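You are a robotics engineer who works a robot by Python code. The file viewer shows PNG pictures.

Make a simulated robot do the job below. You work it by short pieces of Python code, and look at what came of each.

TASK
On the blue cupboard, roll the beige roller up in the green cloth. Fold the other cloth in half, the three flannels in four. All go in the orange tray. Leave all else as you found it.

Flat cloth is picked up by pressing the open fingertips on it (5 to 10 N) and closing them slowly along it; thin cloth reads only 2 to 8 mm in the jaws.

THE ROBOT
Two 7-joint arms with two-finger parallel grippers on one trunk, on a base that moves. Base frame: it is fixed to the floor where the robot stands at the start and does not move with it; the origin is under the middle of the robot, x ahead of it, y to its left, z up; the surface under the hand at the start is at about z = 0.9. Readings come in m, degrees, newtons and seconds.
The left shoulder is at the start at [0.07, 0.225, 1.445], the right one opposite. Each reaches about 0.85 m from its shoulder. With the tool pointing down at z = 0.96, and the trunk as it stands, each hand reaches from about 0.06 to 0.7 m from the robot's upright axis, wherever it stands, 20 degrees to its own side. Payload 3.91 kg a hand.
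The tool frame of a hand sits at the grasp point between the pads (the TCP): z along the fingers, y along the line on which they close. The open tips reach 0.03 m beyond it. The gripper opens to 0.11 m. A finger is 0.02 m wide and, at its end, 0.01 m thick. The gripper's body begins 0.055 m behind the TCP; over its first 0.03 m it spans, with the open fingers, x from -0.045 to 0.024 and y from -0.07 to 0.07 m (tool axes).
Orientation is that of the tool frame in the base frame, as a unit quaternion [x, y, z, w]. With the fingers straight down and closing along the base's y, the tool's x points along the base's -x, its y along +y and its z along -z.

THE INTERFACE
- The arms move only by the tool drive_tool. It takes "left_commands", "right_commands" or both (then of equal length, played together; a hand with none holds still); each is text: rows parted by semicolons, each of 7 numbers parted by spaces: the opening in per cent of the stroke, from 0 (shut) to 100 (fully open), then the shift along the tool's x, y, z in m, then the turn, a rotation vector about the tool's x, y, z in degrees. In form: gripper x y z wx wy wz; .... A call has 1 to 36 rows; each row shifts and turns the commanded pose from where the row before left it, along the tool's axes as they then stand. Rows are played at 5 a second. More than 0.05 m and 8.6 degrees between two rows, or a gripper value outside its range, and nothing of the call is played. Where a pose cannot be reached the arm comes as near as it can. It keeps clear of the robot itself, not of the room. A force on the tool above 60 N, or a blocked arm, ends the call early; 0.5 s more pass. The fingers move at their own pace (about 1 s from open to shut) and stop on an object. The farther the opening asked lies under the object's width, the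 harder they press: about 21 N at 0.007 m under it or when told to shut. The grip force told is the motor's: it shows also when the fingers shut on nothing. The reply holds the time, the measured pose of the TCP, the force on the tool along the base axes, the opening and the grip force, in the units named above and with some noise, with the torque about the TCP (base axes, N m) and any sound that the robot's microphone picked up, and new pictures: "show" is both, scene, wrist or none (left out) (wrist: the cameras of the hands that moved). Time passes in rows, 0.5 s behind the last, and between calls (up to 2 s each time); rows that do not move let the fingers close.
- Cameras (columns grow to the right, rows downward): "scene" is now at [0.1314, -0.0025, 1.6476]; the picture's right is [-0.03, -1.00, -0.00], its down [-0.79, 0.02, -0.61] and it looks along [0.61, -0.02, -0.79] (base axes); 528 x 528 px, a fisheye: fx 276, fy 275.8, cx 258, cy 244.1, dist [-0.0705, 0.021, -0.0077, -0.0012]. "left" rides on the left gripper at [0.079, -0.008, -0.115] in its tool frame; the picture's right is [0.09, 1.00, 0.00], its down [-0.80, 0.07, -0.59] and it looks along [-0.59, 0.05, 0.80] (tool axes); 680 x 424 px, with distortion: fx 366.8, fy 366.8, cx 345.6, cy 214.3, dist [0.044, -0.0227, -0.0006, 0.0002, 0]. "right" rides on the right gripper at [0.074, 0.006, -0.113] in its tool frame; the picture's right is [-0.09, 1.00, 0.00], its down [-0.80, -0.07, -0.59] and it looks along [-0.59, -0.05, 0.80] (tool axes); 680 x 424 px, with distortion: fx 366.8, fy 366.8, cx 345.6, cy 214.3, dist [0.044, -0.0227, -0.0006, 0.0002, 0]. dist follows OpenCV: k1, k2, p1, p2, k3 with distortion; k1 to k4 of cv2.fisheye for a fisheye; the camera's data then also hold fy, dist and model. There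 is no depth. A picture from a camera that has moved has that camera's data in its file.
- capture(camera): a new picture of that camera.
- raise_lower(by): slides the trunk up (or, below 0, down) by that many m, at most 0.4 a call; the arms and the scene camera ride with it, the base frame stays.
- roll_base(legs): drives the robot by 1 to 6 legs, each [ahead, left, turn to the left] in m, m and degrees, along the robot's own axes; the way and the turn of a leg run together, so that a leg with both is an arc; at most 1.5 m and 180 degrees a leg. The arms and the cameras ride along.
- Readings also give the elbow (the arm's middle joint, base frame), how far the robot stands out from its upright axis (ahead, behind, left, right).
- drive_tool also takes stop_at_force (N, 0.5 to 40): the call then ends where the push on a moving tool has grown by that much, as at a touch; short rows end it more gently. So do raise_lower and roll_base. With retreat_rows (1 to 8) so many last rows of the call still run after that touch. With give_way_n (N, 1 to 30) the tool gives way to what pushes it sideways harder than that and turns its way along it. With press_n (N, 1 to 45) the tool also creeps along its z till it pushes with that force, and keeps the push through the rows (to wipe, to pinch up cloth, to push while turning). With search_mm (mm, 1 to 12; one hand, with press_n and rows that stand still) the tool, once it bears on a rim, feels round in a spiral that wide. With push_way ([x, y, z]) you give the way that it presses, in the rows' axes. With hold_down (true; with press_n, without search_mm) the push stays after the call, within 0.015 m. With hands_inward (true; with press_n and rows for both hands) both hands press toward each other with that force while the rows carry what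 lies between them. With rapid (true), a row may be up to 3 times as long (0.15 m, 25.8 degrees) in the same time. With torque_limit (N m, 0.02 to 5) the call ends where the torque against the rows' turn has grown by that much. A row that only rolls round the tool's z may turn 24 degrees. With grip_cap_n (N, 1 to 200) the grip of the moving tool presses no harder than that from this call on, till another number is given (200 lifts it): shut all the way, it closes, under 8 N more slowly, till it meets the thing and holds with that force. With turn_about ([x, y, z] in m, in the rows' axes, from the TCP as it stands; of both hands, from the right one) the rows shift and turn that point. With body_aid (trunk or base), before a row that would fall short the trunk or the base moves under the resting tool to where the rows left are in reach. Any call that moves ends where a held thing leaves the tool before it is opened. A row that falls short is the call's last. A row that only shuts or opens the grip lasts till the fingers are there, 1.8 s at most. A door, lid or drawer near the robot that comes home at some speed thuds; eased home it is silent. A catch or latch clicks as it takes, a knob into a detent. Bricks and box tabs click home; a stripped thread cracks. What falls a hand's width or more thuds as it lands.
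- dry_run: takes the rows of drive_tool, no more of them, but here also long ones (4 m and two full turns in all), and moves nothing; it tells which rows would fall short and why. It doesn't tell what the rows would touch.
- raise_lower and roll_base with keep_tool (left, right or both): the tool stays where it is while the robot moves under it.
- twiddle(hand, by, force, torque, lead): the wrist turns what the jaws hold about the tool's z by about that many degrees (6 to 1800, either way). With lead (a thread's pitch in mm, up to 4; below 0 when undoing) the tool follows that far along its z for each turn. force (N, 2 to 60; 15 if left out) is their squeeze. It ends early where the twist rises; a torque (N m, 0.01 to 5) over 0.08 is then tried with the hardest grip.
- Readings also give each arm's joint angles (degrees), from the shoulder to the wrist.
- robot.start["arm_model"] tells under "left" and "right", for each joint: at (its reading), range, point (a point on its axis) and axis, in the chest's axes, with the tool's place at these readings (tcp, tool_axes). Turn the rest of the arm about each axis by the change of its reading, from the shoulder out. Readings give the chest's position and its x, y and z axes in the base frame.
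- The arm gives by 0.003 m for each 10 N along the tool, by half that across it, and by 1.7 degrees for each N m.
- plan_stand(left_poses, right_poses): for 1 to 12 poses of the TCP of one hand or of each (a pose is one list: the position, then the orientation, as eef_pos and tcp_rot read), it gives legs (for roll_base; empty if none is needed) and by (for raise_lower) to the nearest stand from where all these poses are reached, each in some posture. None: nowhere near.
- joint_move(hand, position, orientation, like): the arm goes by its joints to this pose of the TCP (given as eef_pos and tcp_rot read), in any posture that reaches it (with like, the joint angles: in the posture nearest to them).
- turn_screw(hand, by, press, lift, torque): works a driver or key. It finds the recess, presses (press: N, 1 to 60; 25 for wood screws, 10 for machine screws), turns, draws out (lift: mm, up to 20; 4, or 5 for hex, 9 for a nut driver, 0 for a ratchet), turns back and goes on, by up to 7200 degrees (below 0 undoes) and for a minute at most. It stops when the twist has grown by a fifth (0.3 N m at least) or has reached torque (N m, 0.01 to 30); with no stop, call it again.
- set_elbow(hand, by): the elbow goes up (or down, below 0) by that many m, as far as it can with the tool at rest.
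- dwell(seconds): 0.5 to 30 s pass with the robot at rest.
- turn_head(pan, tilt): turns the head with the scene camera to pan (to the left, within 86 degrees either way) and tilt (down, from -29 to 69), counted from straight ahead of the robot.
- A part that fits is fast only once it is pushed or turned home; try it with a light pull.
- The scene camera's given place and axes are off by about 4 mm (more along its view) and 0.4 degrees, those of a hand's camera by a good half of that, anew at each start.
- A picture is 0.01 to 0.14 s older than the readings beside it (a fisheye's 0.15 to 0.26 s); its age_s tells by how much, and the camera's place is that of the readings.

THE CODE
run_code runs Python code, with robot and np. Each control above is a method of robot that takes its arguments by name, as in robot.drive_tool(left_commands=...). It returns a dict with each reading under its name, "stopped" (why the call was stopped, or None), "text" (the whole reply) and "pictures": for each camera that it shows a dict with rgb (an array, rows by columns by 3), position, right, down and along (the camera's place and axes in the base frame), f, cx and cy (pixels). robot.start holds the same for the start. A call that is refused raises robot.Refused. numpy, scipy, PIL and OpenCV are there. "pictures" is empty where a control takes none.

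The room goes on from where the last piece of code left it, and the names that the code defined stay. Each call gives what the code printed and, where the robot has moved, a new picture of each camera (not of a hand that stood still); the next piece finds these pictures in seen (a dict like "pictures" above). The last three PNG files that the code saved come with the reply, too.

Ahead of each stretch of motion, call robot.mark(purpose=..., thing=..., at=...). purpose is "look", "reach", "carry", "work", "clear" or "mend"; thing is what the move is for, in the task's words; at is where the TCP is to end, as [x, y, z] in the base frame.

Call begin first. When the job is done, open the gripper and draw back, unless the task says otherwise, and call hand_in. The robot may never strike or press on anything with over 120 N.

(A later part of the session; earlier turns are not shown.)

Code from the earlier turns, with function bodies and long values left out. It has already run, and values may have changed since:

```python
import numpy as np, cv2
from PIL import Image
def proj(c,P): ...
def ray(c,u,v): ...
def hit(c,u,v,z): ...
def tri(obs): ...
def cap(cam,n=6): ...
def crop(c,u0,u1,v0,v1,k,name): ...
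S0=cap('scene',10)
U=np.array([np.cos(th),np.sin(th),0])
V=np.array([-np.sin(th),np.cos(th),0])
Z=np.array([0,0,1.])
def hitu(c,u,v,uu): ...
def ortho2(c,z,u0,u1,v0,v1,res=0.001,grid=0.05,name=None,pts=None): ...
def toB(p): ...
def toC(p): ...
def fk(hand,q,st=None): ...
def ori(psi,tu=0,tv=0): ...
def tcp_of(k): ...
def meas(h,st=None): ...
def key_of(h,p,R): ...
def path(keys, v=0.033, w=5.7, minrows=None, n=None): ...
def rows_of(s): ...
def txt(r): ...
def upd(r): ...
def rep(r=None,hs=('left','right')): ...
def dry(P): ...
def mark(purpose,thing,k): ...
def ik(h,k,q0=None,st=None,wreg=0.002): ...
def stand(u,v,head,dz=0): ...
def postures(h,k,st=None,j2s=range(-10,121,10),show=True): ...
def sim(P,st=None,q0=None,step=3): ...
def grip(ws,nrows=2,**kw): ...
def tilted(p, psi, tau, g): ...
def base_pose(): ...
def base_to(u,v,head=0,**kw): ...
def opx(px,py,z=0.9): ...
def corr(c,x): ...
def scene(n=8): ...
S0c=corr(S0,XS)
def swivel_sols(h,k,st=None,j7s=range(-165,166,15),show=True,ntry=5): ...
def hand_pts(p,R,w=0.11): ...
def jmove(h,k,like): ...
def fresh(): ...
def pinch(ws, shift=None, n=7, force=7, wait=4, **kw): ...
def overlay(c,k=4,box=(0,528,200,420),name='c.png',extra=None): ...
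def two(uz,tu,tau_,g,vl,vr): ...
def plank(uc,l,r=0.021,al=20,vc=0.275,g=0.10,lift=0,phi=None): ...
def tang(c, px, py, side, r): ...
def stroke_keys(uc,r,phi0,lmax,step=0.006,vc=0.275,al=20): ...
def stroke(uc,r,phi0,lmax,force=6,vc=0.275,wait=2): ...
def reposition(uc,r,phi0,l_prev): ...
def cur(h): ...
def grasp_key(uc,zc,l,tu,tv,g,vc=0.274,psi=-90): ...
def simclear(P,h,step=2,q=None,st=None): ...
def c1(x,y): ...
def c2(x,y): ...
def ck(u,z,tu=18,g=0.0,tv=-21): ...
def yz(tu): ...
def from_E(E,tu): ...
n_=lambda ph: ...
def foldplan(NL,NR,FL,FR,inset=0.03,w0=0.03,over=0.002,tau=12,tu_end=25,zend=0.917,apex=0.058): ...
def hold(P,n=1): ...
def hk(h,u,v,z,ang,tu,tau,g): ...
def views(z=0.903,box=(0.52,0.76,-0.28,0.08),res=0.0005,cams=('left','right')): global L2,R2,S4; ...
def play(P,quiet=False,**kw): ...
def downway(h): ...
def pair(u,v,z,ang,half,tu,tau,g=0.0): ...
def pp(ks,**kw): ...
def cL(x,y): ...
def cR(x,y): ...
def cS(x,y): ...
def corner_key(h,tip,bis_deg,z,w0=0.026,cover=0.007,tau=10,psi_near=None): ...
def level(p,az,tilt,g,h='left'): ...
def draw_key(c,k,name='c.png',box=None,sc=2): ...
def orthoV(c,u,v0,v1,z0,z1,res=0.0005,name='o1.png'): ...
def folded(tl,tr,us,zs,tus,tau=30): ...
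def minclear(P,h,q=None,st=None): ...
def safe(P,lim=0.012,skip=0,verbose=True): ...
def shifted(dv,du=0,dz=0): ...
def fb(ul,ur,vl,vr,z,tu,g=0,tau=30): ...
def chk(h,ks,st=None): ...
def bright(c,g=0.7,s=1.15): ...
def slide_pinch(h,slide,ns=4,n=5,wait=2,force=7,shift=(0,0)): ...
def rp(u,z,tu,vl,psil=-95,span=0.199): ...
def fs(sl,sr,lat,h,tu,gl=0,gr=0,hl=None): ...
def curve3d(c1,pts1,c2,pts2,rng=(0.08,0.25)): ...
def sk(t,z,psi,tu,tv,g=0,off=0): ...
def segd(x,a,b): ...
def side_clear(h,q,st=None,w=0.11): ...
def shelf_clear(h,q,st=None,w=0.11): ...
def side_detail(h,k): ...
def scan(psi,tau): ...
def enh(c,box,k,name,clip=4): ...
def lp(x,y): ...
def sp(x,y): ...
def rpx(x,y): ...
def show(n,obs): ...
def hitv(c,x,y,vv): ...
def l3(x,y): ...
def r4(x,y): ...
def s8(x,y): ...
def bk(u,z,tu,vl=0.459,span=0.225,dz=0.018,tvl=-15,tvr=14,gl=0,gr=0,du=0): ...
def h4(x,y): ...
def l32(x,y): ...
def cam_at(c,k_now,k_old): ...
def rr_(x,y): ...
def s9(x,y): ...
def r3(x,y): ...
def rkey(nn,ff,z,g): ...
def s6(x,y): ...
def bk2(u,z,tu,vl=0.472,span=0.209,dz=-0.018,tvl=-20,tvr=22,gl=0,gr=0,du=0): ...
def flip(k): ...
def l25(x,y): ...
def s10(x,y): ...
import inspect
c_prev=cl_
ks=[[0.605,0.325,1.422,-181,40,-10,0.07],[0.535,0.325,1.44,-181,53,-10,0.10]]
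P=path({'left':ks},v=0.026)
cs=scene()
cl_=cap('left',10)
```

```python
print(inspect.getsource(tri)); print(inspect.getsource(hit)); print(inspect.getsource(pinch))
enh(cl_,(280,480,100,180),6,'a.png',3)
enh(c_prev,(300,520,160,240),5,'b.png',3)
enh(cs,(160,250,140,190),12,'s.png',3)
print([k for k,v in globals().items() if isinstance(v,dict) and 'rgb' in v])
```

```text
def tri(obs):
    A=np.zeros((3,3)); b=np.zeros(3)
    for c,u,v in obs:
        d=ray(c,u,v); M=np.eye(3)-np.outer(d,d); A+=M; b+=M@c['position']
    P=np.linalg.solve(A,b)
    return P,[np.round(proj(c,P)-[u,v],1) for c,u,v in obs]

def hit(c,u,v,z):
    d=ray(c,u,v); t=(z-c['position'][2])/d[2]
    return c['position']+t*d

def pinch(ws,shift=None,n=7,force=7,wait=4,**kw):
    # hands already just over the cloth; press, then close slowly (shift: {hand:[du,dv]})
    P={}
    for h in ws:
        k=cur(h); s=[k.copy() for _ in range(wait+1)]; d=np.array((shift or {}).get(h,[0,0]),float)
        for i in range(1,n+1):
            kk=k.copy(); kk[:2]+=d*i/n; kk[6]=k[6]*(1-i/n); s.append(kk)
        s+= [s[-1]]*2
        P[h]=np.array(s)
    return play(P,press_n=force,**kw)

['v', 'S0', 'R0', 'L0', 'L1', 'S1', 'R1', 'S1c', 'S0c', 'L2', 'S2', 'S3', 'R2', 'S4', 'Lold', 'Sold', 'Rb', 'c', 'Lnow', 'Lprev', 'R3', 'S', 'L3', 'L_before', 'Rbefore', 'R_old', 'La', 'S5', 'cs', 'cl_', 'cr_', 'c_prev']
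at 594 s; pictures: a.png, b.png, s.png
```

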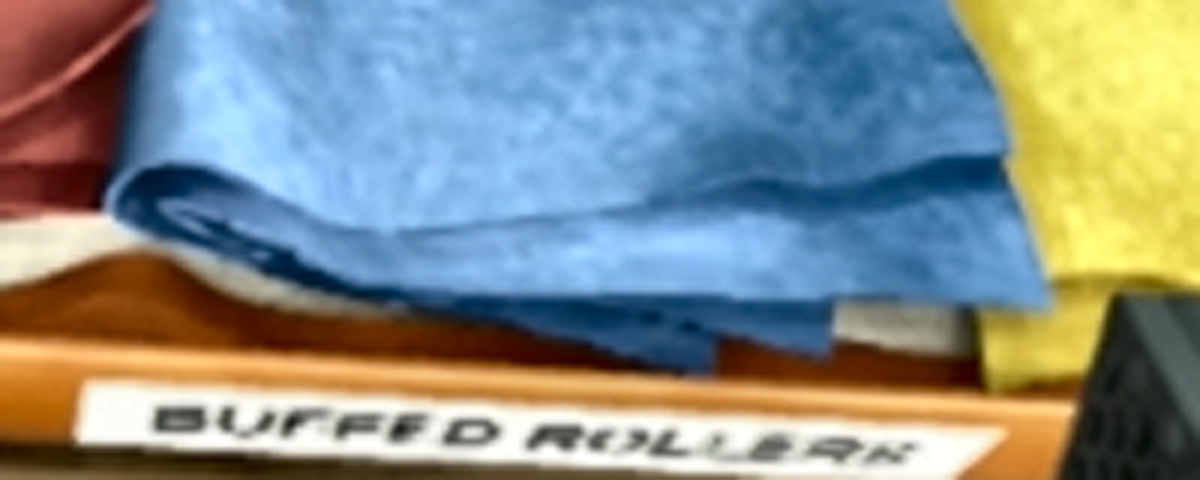

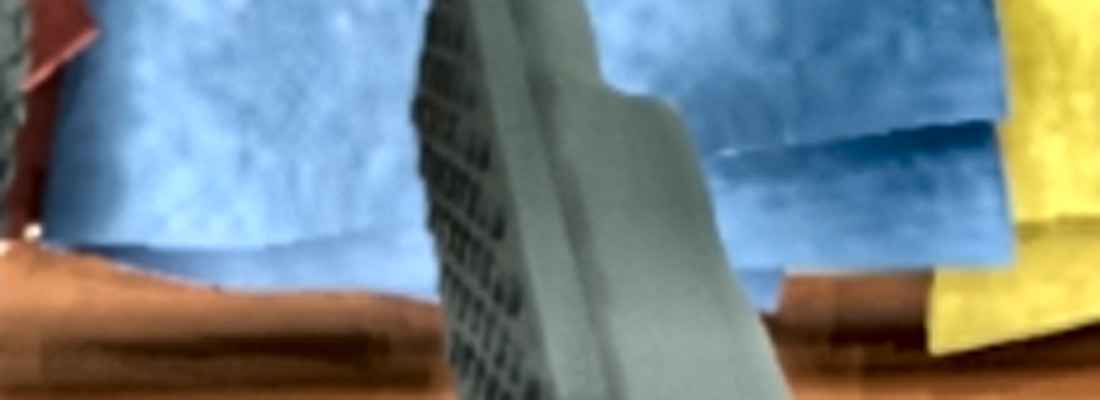

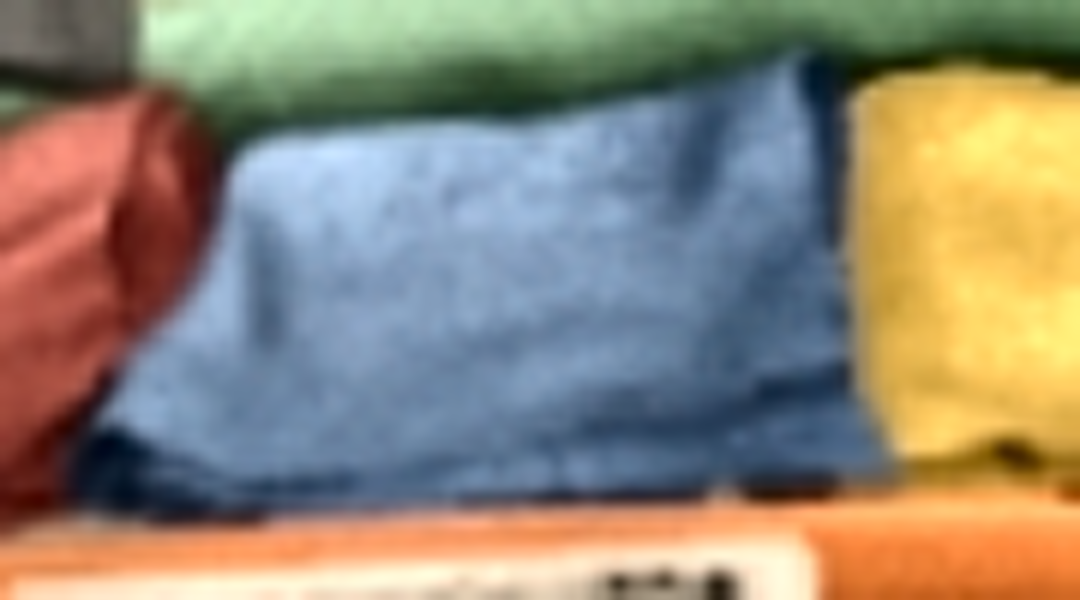

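```python
A=lambda x,y:(cl_,280+(x+.5)/6-.5,100+(y+.5)/6-.5)
B_=lambda x,y:(c_prev,300+(x+.5)/5-.5,160+(y+.5)/5-.5)
pts={}
for n,a,b in [('L1',(1012,152),(1005,118)),('L2',(1052,307),(1016,266)),('L3',(830,358),(778,312)),('fold',(103,205),(45,243)),('yel',(987,395),(930,356))]:
    p,e=tri([A(*a),B_(*b)]); pts[n]=toC(p); print(n,toC(p).round(4),e)
for z in (1.276,1.28,1.284):
    c_,x,y=A(712,380); print('L4',z,toC(hit(c_,x,y,z)).round(4))
p,e=tri([(cl_,731/1.7,56/1.7),(c_prev,750/1.5,55/1.5)]); print('far right',toC(p).round(4),e)
p,e=tri([(cl_,525/1.7,45/1.7),(c_prev,487/1.5,42/1.5)]); print('far left',toC(p).round(4),e)
Image.fromarray(cv2.resize(S0['rgb'],None,fx=2,fy=2,interpolation=cv2.INTER_CUBIC)).save('s.png')
```

```text
L1 [0.6404 0.1916 1.2983] [array([-0.1,  0. ]), array([ 0.1, -0. ])]
L2 [0.6175 0.1837 1.2914] [array([ 0.1, -0. ]), array([-0.2, -0. ])]
L3 [0.6099 0.2189 1.2842] [array([ 0.1, -0. ]), array([-0.2, -0. ])]
fold [0.6226 0.3338 1.2936] [array([0.5, 0. ]), array([-0.7, -0. ])]
yel [0.6032 0.1949 1.288 ] [array([-0.1,  0. ]), array([ 0., -0.])]
L4 1.276 [0.6088 0.2358 1.276 ]
L4 1.28 [0.6069 0.2374 1.28  ]
L4 1.284 [0.6051 0.239  1.284 ]
far right [0.7411 0.2015 1.3011] [array([-0.3,  0.1]), array([ 0.3, -0.1])]
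far left [0.7415 0.322  1.2885] [array([0., 0.]), array([-0.1, -0. ])]
at 594 s; pictures: s.png
```

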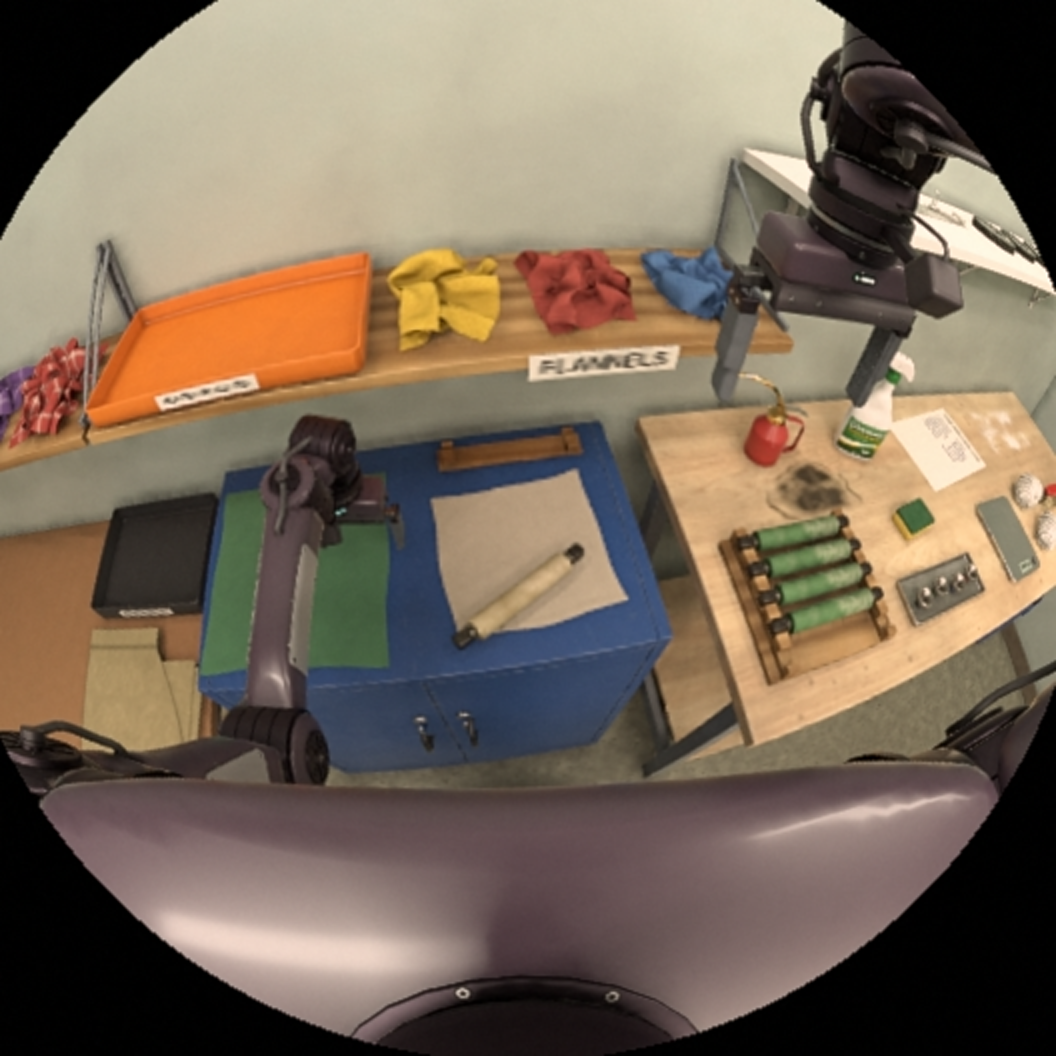

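```python
def warp(c,z,u0,u1,v0,v1,res):
    uu=np.arange(u1,u0,-res); vv=np.arange(v1,v0,-res)
    Ug,Vg=np.meshgrid(uu,vv,indexing='ij')
    Pw=Ug[...,None]*U+Vg[...,None]*V+z*Z
    px=np.array(proj(c,Pw.reshape(-1,3))).reshape(Ug.shape+(2,)).astype(np.float32)
    return cv2.remap(c['rgb'],px[...,0],px[...,1],cv2.INTER_CUBIC),uu,vv
try:
    w,uu,vv=warp(cl_,1.29,0.6,0.76,0.16,0.37,0.0005); print(w.shape)
except Exception as e: print('err',e)
```

```text
(321, 420, 3)
at 594 s; pictures: none, as the robot has not moved
```

```python
zs=np.arange(1.272,1.32,0.0005)
def hp(im):
    g=np.log(im.astype(np.float32).sum(2)+10)
    return cv2.GaussianBlur(g,(0,0),1.5)-cv2.GaussianBlur(g,(0,0),6)
sc=[]
for z in zs:
    a=hp(warp(cl_,z,0.59,0.76,0.16,0.38,0.0005)[0]); b=hp(warp(c_prev,z,0.59,0.76,0.16,0.38,0.0005)[0])
    a=np.clip(a,-0.02,0.02); b=np.clip(b,-0.02,0.02)
    f=lambda x:cv2.GaussianBlur(x,(0,0),9)
    sc.append(f(a*b)/np.sqrt(f(a*a)*f(b*b)+1e-14))
sc=np.array(sc); _,uu,vv=warp(cl_,1.29,0.59,0.76,0.16,0.38,0.0005)
H=zs[sc.argmax(0)]; Cc=sc.max(0)
print('      '+' '.join('%5d'%round(v_*1000) for v_ in vv[60:400:20]))
for i in range(20,320,20):
    print('%.3f '%uu[i]+' '.join(('%5.1f'%((H[i,j]-1.27)*1000) if Cc[i,j]>0.5 else '    .') for j in range(60,400,20)))
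im=cv2.applyColorMap(np.clip((H-1.28)/0.03*255,0,255).astype(np.uint8),cv2.COLORMAP_JET)[...,::-1].copy(); im[Cc<0.45]=0
w=warp(cl_,1.294,0.59,0.76,0.16,0.38,0.0005)[0]; w2=warp(c_prev,1.294,0.59,0.76,0.16,0.38,0.0005)[0]
Image.fromarray(np.hstack([w,im,w2])).save('h.png')
```

```text
350   340   330   320   310   300   290   280   270   260   250   240   230   220   210   200   190
0.750  39.0  40.5  42.0  43.5  45.0  46.0  47.5  49.0  50.0  50.0  40.5  44.0  46.0  47.5  31.0  50.0  23.0
0.740  15.0  10.0  15.5  20.0  21.0  46.5  23.5  48.5  21.0  41.0  40.5  23.5  24.0  26.5  30.0     .  23.5
0.730  33.5  30.0  25.0  22.0  22.5  23.0  23.5  22.5  20.5  20.5  21.0  23.5  24.5  30.0  31.5  45.5  23.0
0.720  27.0  28.0  27.0  27.5  26.5  26.0  20.0  16.5  16.5  16.5  16.0  16.0  16.5  28.0  32.0  29.0  20.0
0.710  28.5  30.0  26.0  27.5  25.0  21.5  16.5  13.5  13.0  13.5  13.5  14.0  15.0  21.5  28.5  27.0  19.5
0.700  24.0  27.0   9.5   8.0  17.0  16.5  13.5  12.0  11.5  11.5  12.0  13.0  14.0  15.0  24.0  24.5     .
0.690  15.5  15.5  14.0  11.5  17.0  15.0  13.0  12.0  11.0  11.0  12.0  13.0  13.5  14.0  15.5     .     .
0.680  12.5  18.5  18.0  10.0  18.5  15.0  13.5  12.5  12.0  13.0  13.5  14.0  13.5  14.5  17.0     .     .
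0.670     .  20.5  21.5  18.5  24.0  16.0  14.0     .     .     .  15.0  15.5  14.5  15.0  19.5  21.0     .
0.660     .     .  24.0  31.5  29.5  18.0  15.5     .     .     .     .  16.5  16.0  17.0  21.5  24.0  32.5
0.650     .     .  30.0  31.0  28.5     .  16.5     .     .     .     .     .  19.0  19.5  22.5  26.5  25.5
0.640     .     .  28.5  33.0  29.5     .  18.0     .     .     .     .     .     .  21.5  23.5  27.0  26.5
0.630     .     .     .  35.0  31.0  24.5  20.5     .     .     .     .     .     .  21.5  22.0  24.5  23.0
0.620     .     .     .     .     .  41.0  19.5     .     .     .     .     .     .  24.0   9.5  21.0  20.5
0.610     .     .  28.5     .  19.5     .     .  21.5     .     .     .     .     .     .     .     .  21.0
at 594 s; pictures: h.png
```

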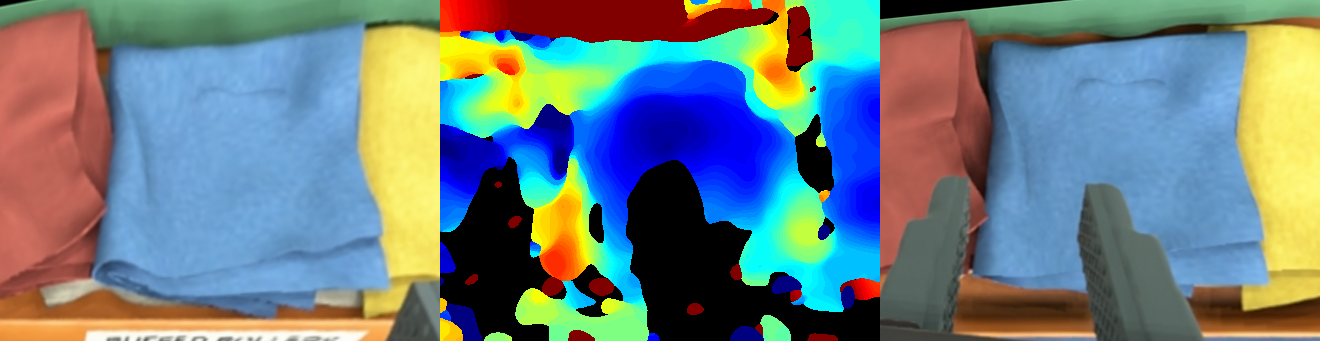

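```python
c_far=cl_
ks=[[0.600,0.295,1.390,-181,39,-10,0.04],[0.636,0.277,1.325,-181,28,-10,0.004],[0.643,0.277,1.2925,-181,26,-10,0.003]]
P=path({'left':ks},v=[0.028,0.022,0.011])
print(len(P['left']))
if safe(P):
    mark('mend','blue flannel',ks[-1])
    r=play(P)
cs=scene(); cA=cap('left',8)
enh(cs,(115,295,110,200),6,'s.png',2)
Image.fromarray(cv2.resize(cA['rgb'],None,fx=1.6,fy=1.6,interpolation=cv2.INTER_CUBIC)).save('l.png')
ortho2(cA,1.291,0.58,0.74,0.14,0.42,0.0003,0.02,'o.png')
```

```text
11
left min clearance 0.023 at 20/21 ikerr 0.00 qend [ 125.   38. -117.  100.  -59.    8.  -26.]
10 rows: every row is in reach
left tip [   0.6432    0.2774    1.2919 -180.8314   25.7156   -9.9502] w 0.0039 gf 0.1 F [-1.9 -1.4 -0.4] q [125.9, 38.4, -117.5, 101.7, -58.8, 7.9, -25.9] elb [0.323 0.544 1.583]
t 597.1 stopped: None
  > left joints allow a turn about the tool's z of: [160.0, -210.0]
  > stops so far: 2, the hardest at 84 N
at 597 s; pictures: scene, left, s.png, l.png, o.png
```

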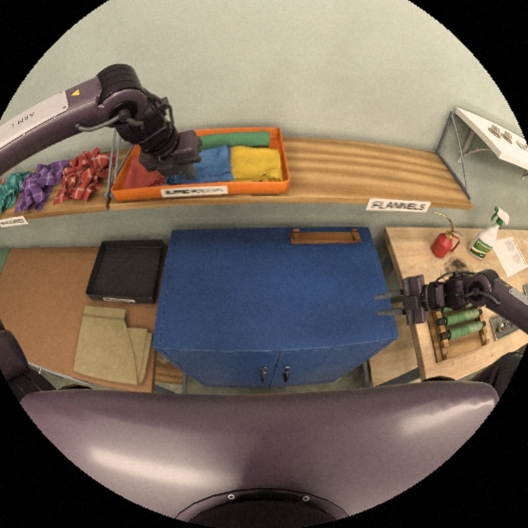

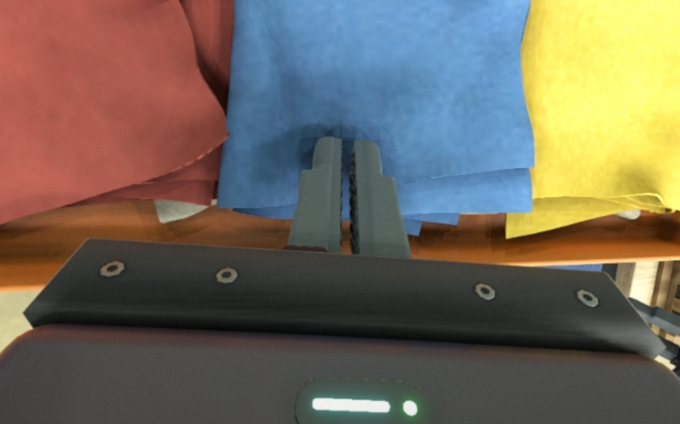

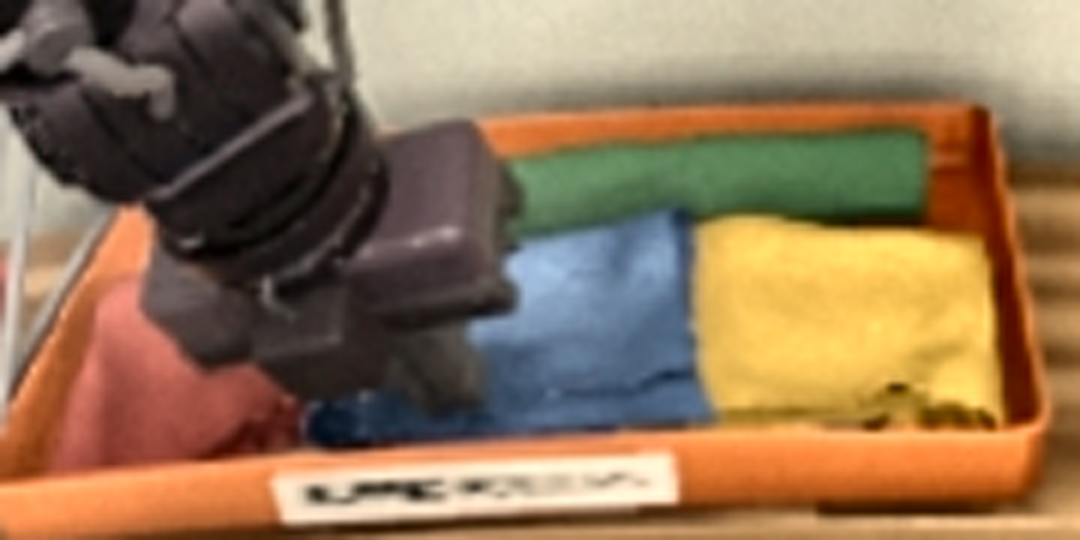

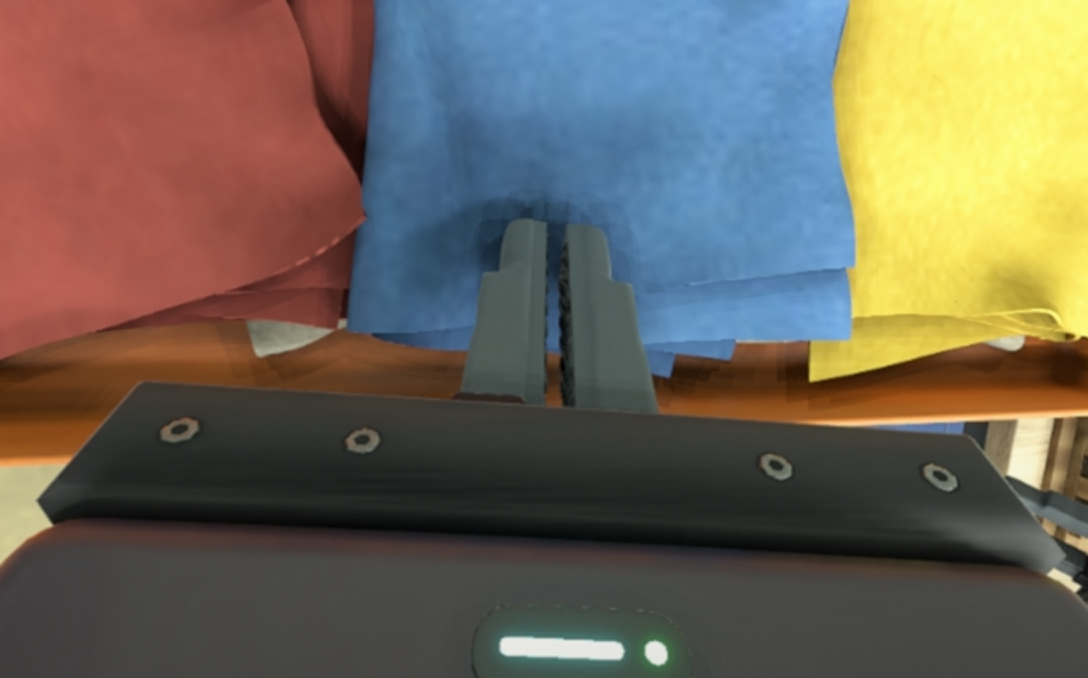

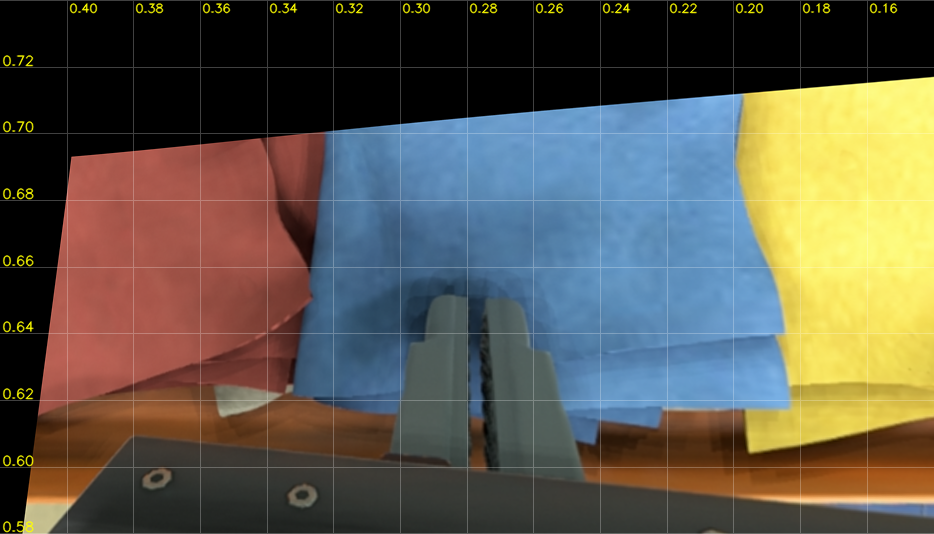

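```python
ks=[[0.6425,0.287,1.2905,-181,26,-10,0.003],[0.641,0.298,1.2905,-181,26,-10,0.003]]
P=path({'left':ks},v=0.004)
if safe(P):
    mark('mend','blue flannel',ks[-1])
    r=play(P)
cs=scene(); cB=cap('left',8)
enh(cs,(115,295,110,200),6,'s.png',2)
ortho2(cB,1.291,0.58,0.74,0.14,0.42,0.0003,0.02,'o.png')
```

```text
left min clearance 0.021 at 12/13 ikerr 0.00 qend [ 126.   41. -119.  102.  -58.    8.  -29.]
6 rows: every row is in reach
left tip [   0.6415    0.298     1.2902 -180.9492   26.0511   -9.8842] w 0.0027 gf 0.1 F [-1.4 -1.7 -1.6] q [126.4, 41.9, -118.3, 103.0, -58.8, 7.3, -28.4] elb [0.313 0.559 1.578]
t 599.3 stopped: None
  > left joints allow a turn about the tool's z of: [150.0, -210.0]
  > stops so far: 2, the hardest at 84 N
at 599 s; pictures: scene, left, s.png, o.png
```

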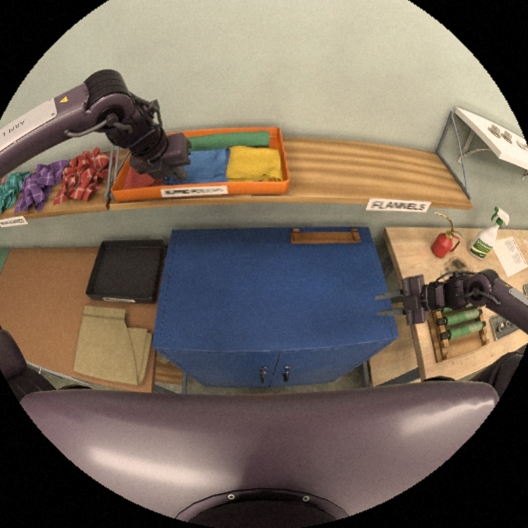

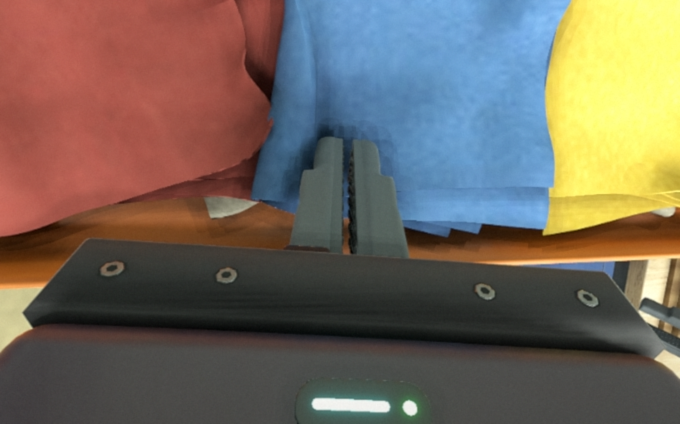

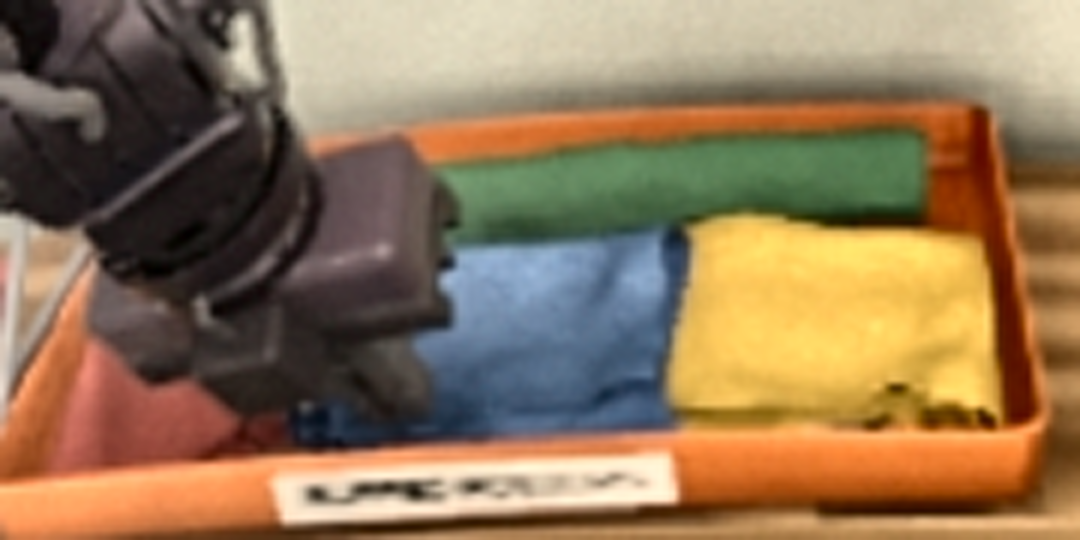

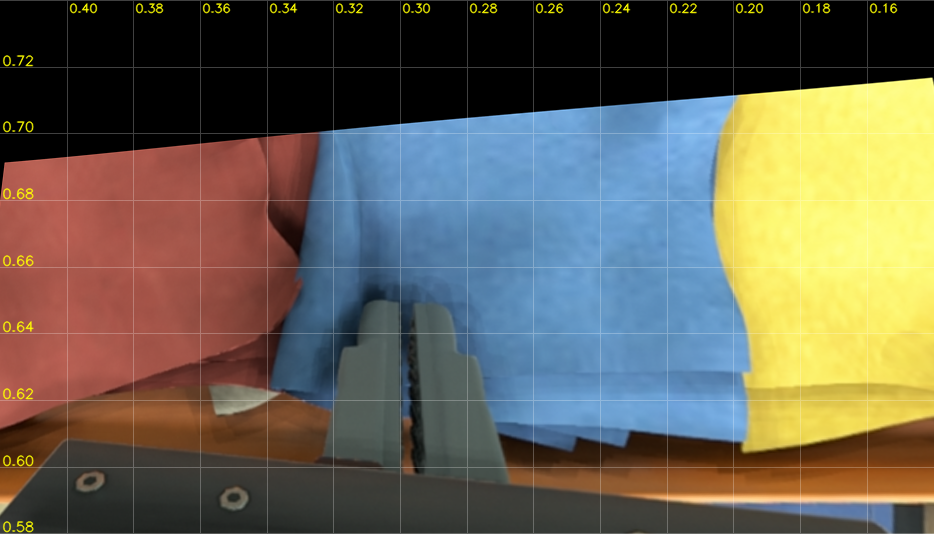

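```python
ks=[[0.642,0.305,1.2935,-181,26,-10,0.003],[0.643,0.313,1.2955,-181,26,-10,0.003]]
P=path({'left':ks},v=0.004)
if safe(P):
    mark('mend','blue flannel',ks[-1])
    r=play(P)
cs=scene(); cC=cap('left',8)
enh(cs,(115,295,110,200),6,'s.png',2)
ortho2(cC,1.291,0.58,0.74,0.14,0.42,0.0003,0.02,'o.png')
```

```text
left min clearance 0.021 at 0/11 ikerr 0.00 qend [ 127.   43. -119.  101.  -59.    9.  -31.]
5 rows: every row is in reach
left tip [   0.6432    0.3136    1.2953 -180.9492   26.0511   -9.8842] w 0.0029 gf 0.1 F [-0.7 -1.8 -2.4] q [127.1, 43.8, -118.6, 102.6, -59.4, 8.2, -30.7] elb [0.307 0.567 1.577]
t 600.7 stopped: None
  > left joints allow a turn about the tool's z of: [150.0, -210.0]
  > stops so far: 2, the hardest at 84 N
at 601 s; pictures: scene, left, s.png, o.png
```

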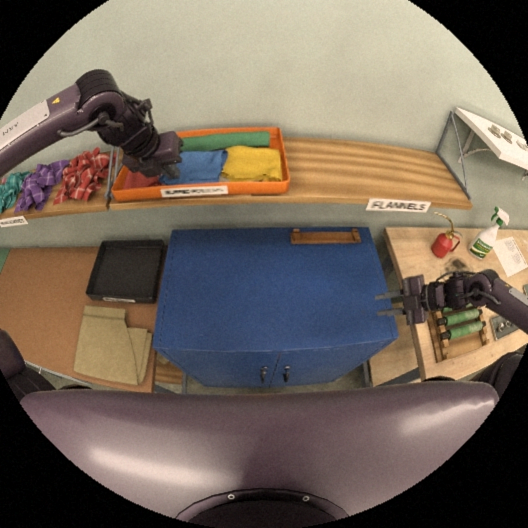

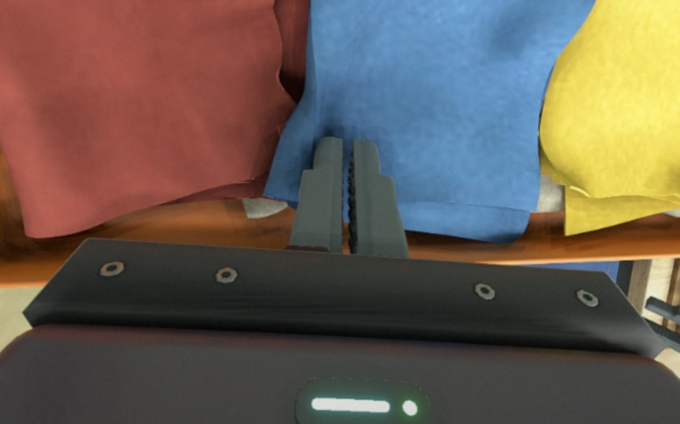

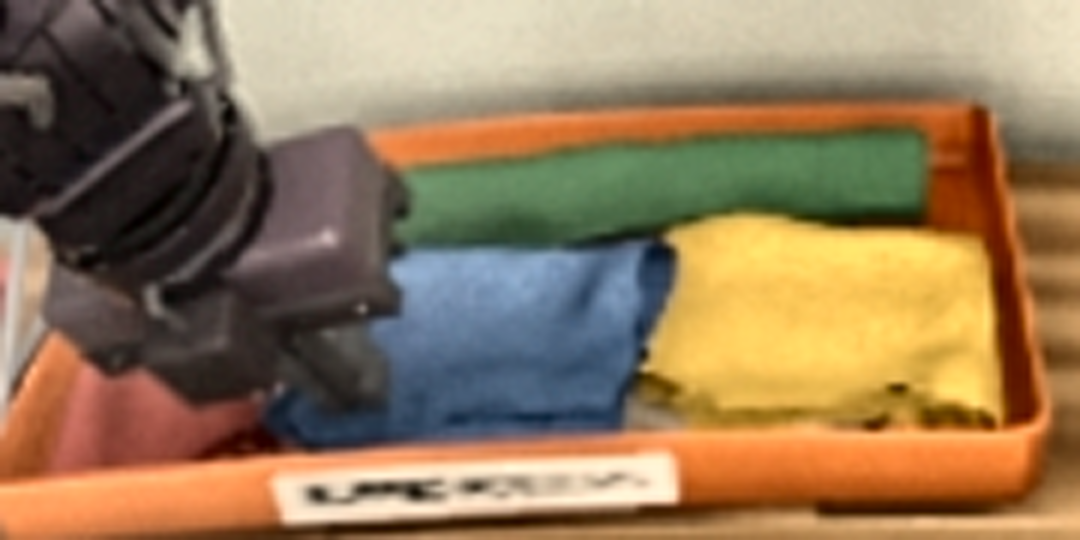

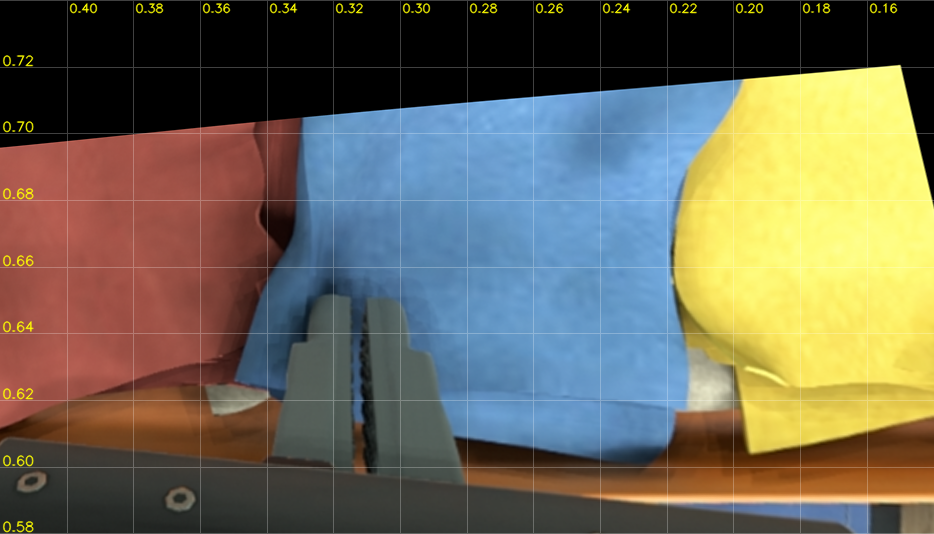

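```python
ks=[[0.641,0.315,1.316,-181,26,-10,0.003],[0.626,0.317,1.365,-181,31,-10,0.02],[0.585,0.318,1.42,-181,43,-10,0.07],[0.535,0.315,1.44,-181,55,-10,0.10]]
P=path({'left':ks},v=[0.011,0.022,0.028,0.026])
print(len(P['left']))
if safe(P):
    mark('clear','blue flannel',ks[-1])
    r=play(P)
cs=scene(); cD=cap('left',10)
enh(cs,(105,300,110,205),6,'s.png',2)
Image.fromarray(cv2.resize(cD['rgb'][0:220,110:590],None,fx=2.5,fy=2.5,interpolation=cv2.INTER_CUBIC)).save('l.png')
ortho2(cD,1.289,0.58,0.84,0.05,0.48,0.0004,0.02,'o.png')
```

```text
10
left min clearance 0.026 at 0/19 ikerr 0.00 qend [ 149.   62. -109.  138.  -70.   -8.  -14.]
9 rows: every row is in reach
left tip [   0.5334    0.3159    1.4401 -181.4331   55.1616  -10.5584] w 0.0996 gf 0.1 F [-1.1 -2.7 -0.8] q [150.1, 63.8, -108.4, 139.2, -70.0, -7.1, -13.9] elb [0.197 0.631 1.572]
t 603.7 stopped: None
  > left joints allow a turn about the tool's z of: [160.0, -180.0]
  > stops so far: 2, the hardest at 84 N
at 604 s; pictures: scene, left, s.png, l.png, o.png
```

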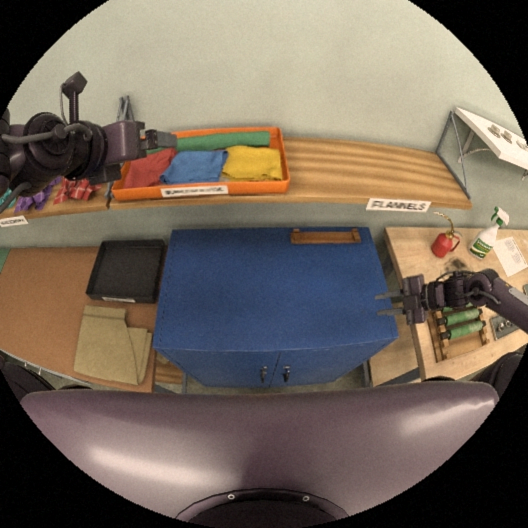

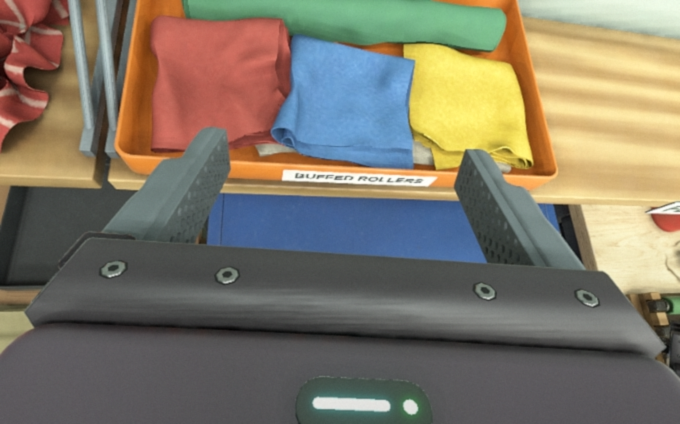

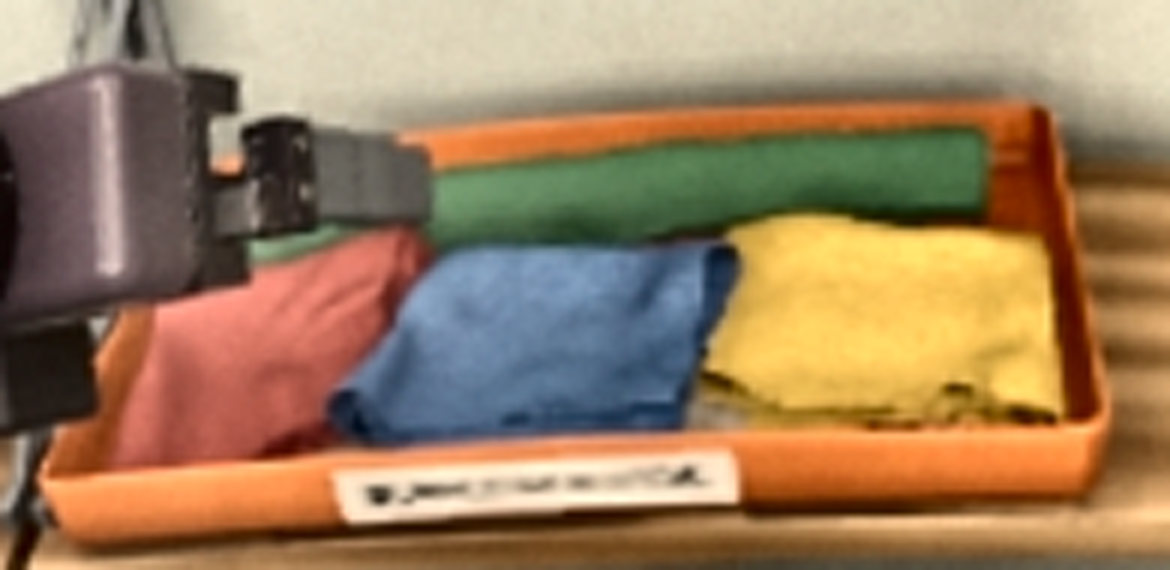

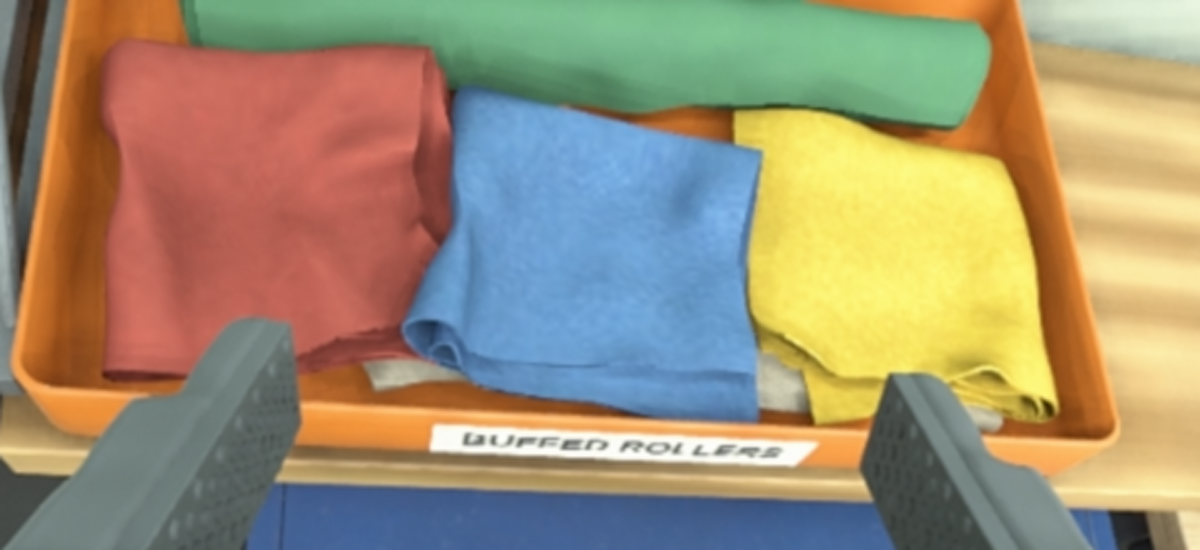

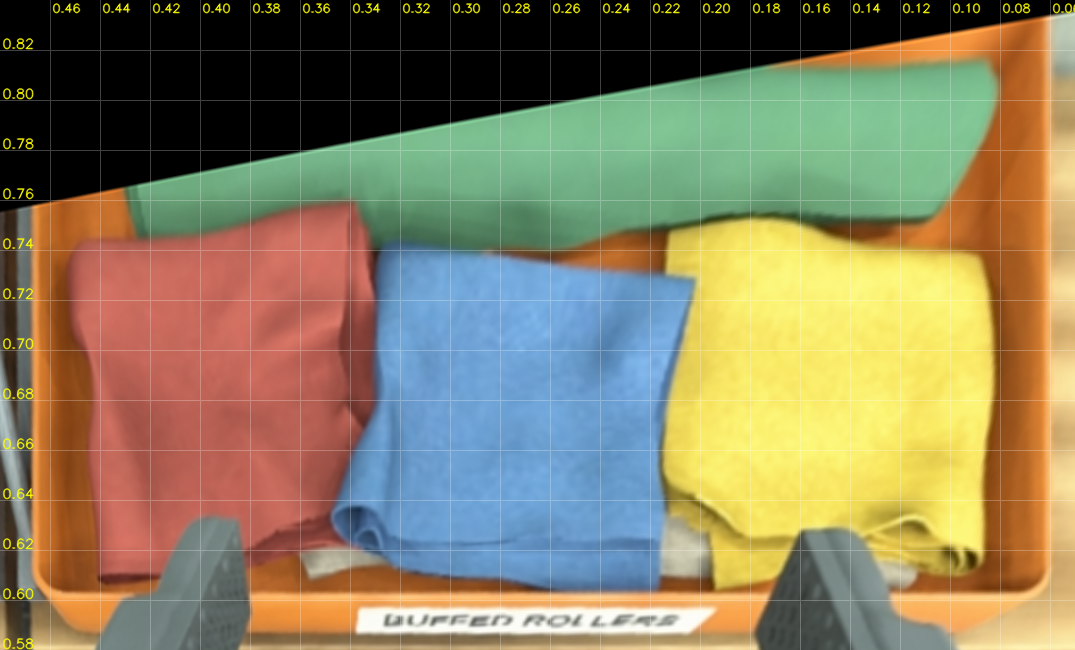

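```python
cs=scene(12)
a=warp(S0c,1.29,0.55,0.88,-0.45,0.75,0.0012)[0]; b=warp(cs,1.29,0.55,0.88,-0.45,0.75,0.0012)[0]
Image.fromarray(np.vstack([a,b])).save('shelf.png')
a=warp(S0c,0.88,0.25,0.9,-0.9,0.9,0.0018)[0]; b=warp(cs,0.88,0.25,0.9,-0.9,0.9,0.0018)[0]
Image.fromarray(np.vstack([a,b])).save('bench.png')
enh(cD,(380,30,0,0)[:0]+(390,560,30,190),6,'y.png',2)
```

```text
at 604 s; pictures: shelf.png, bench.png, y.png
```

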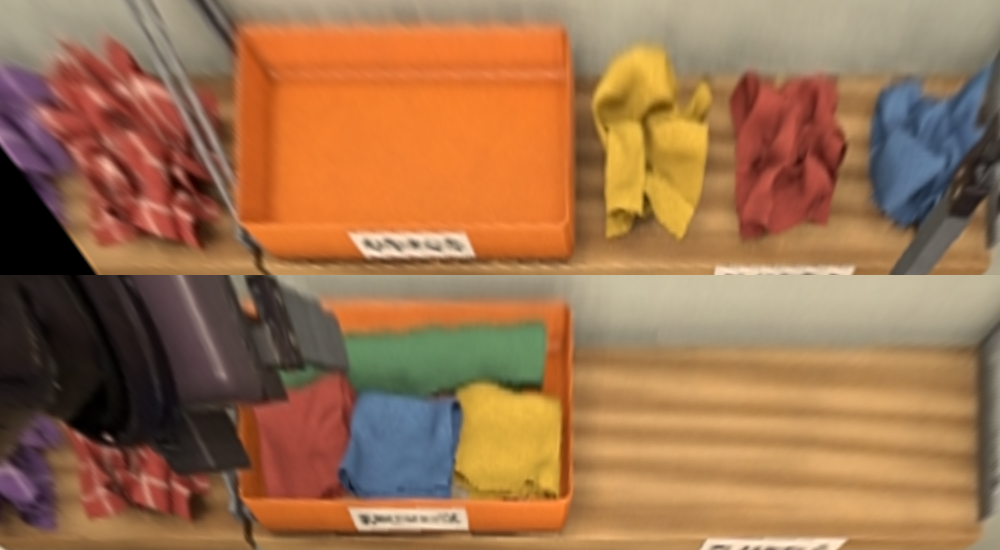

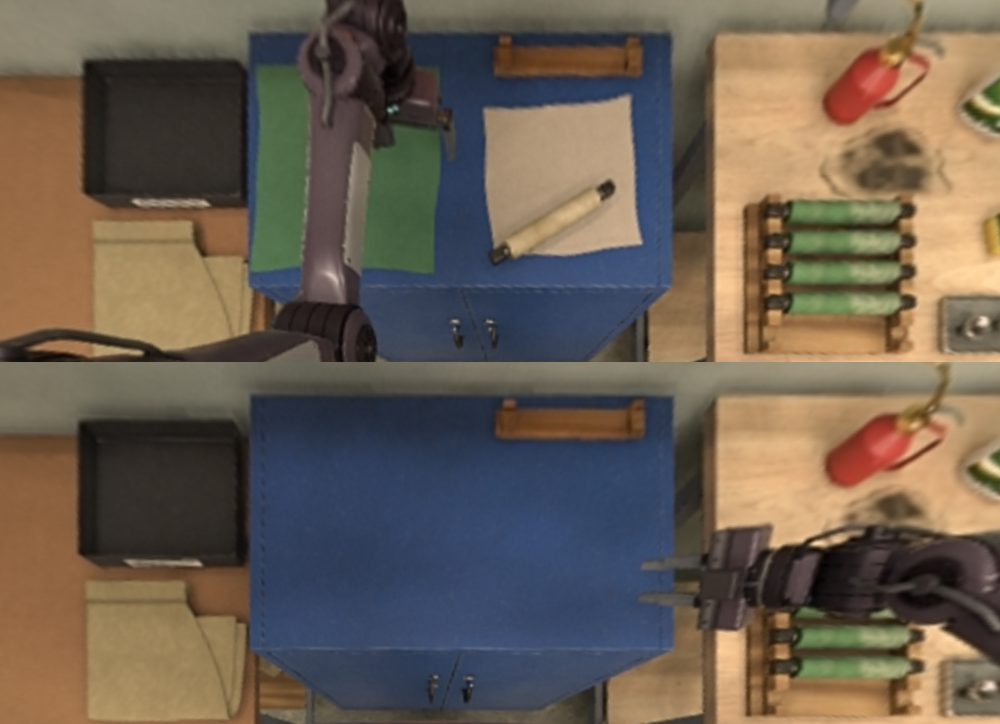

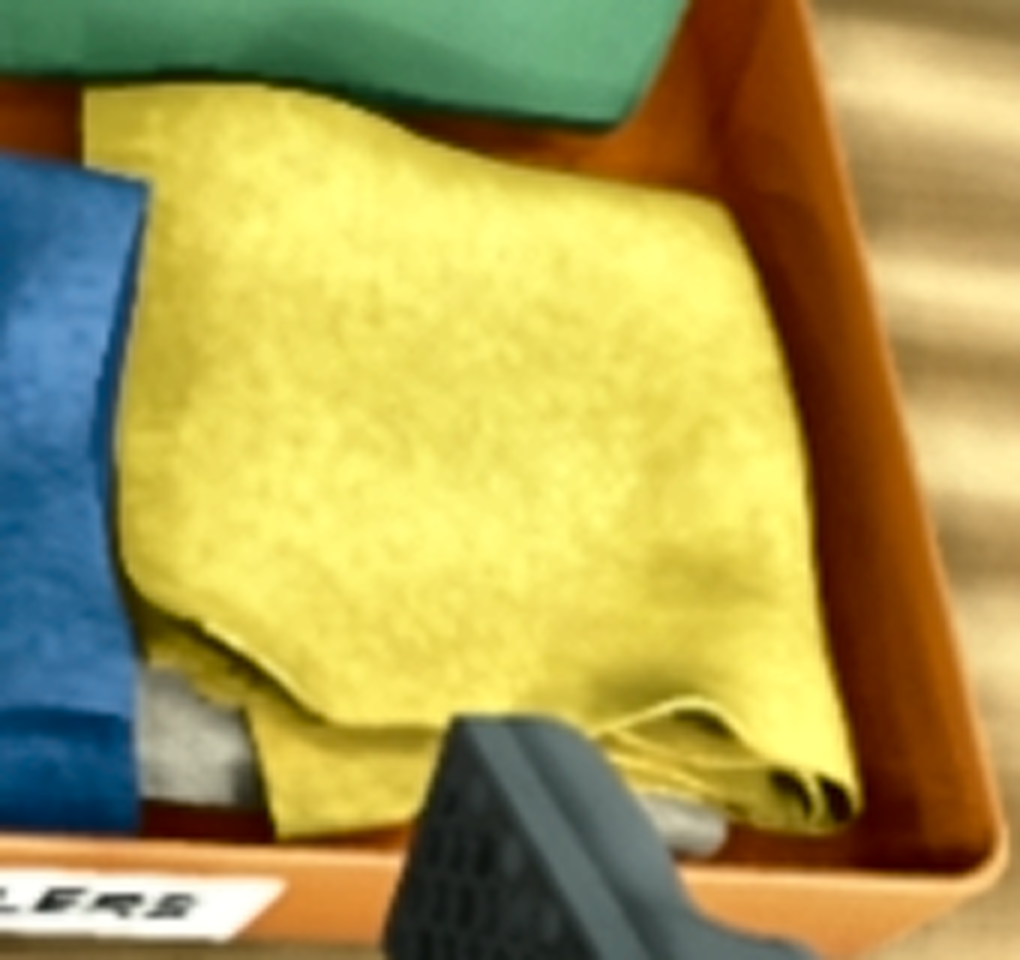

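Request:
hand_in()

```text
Handed in.
```

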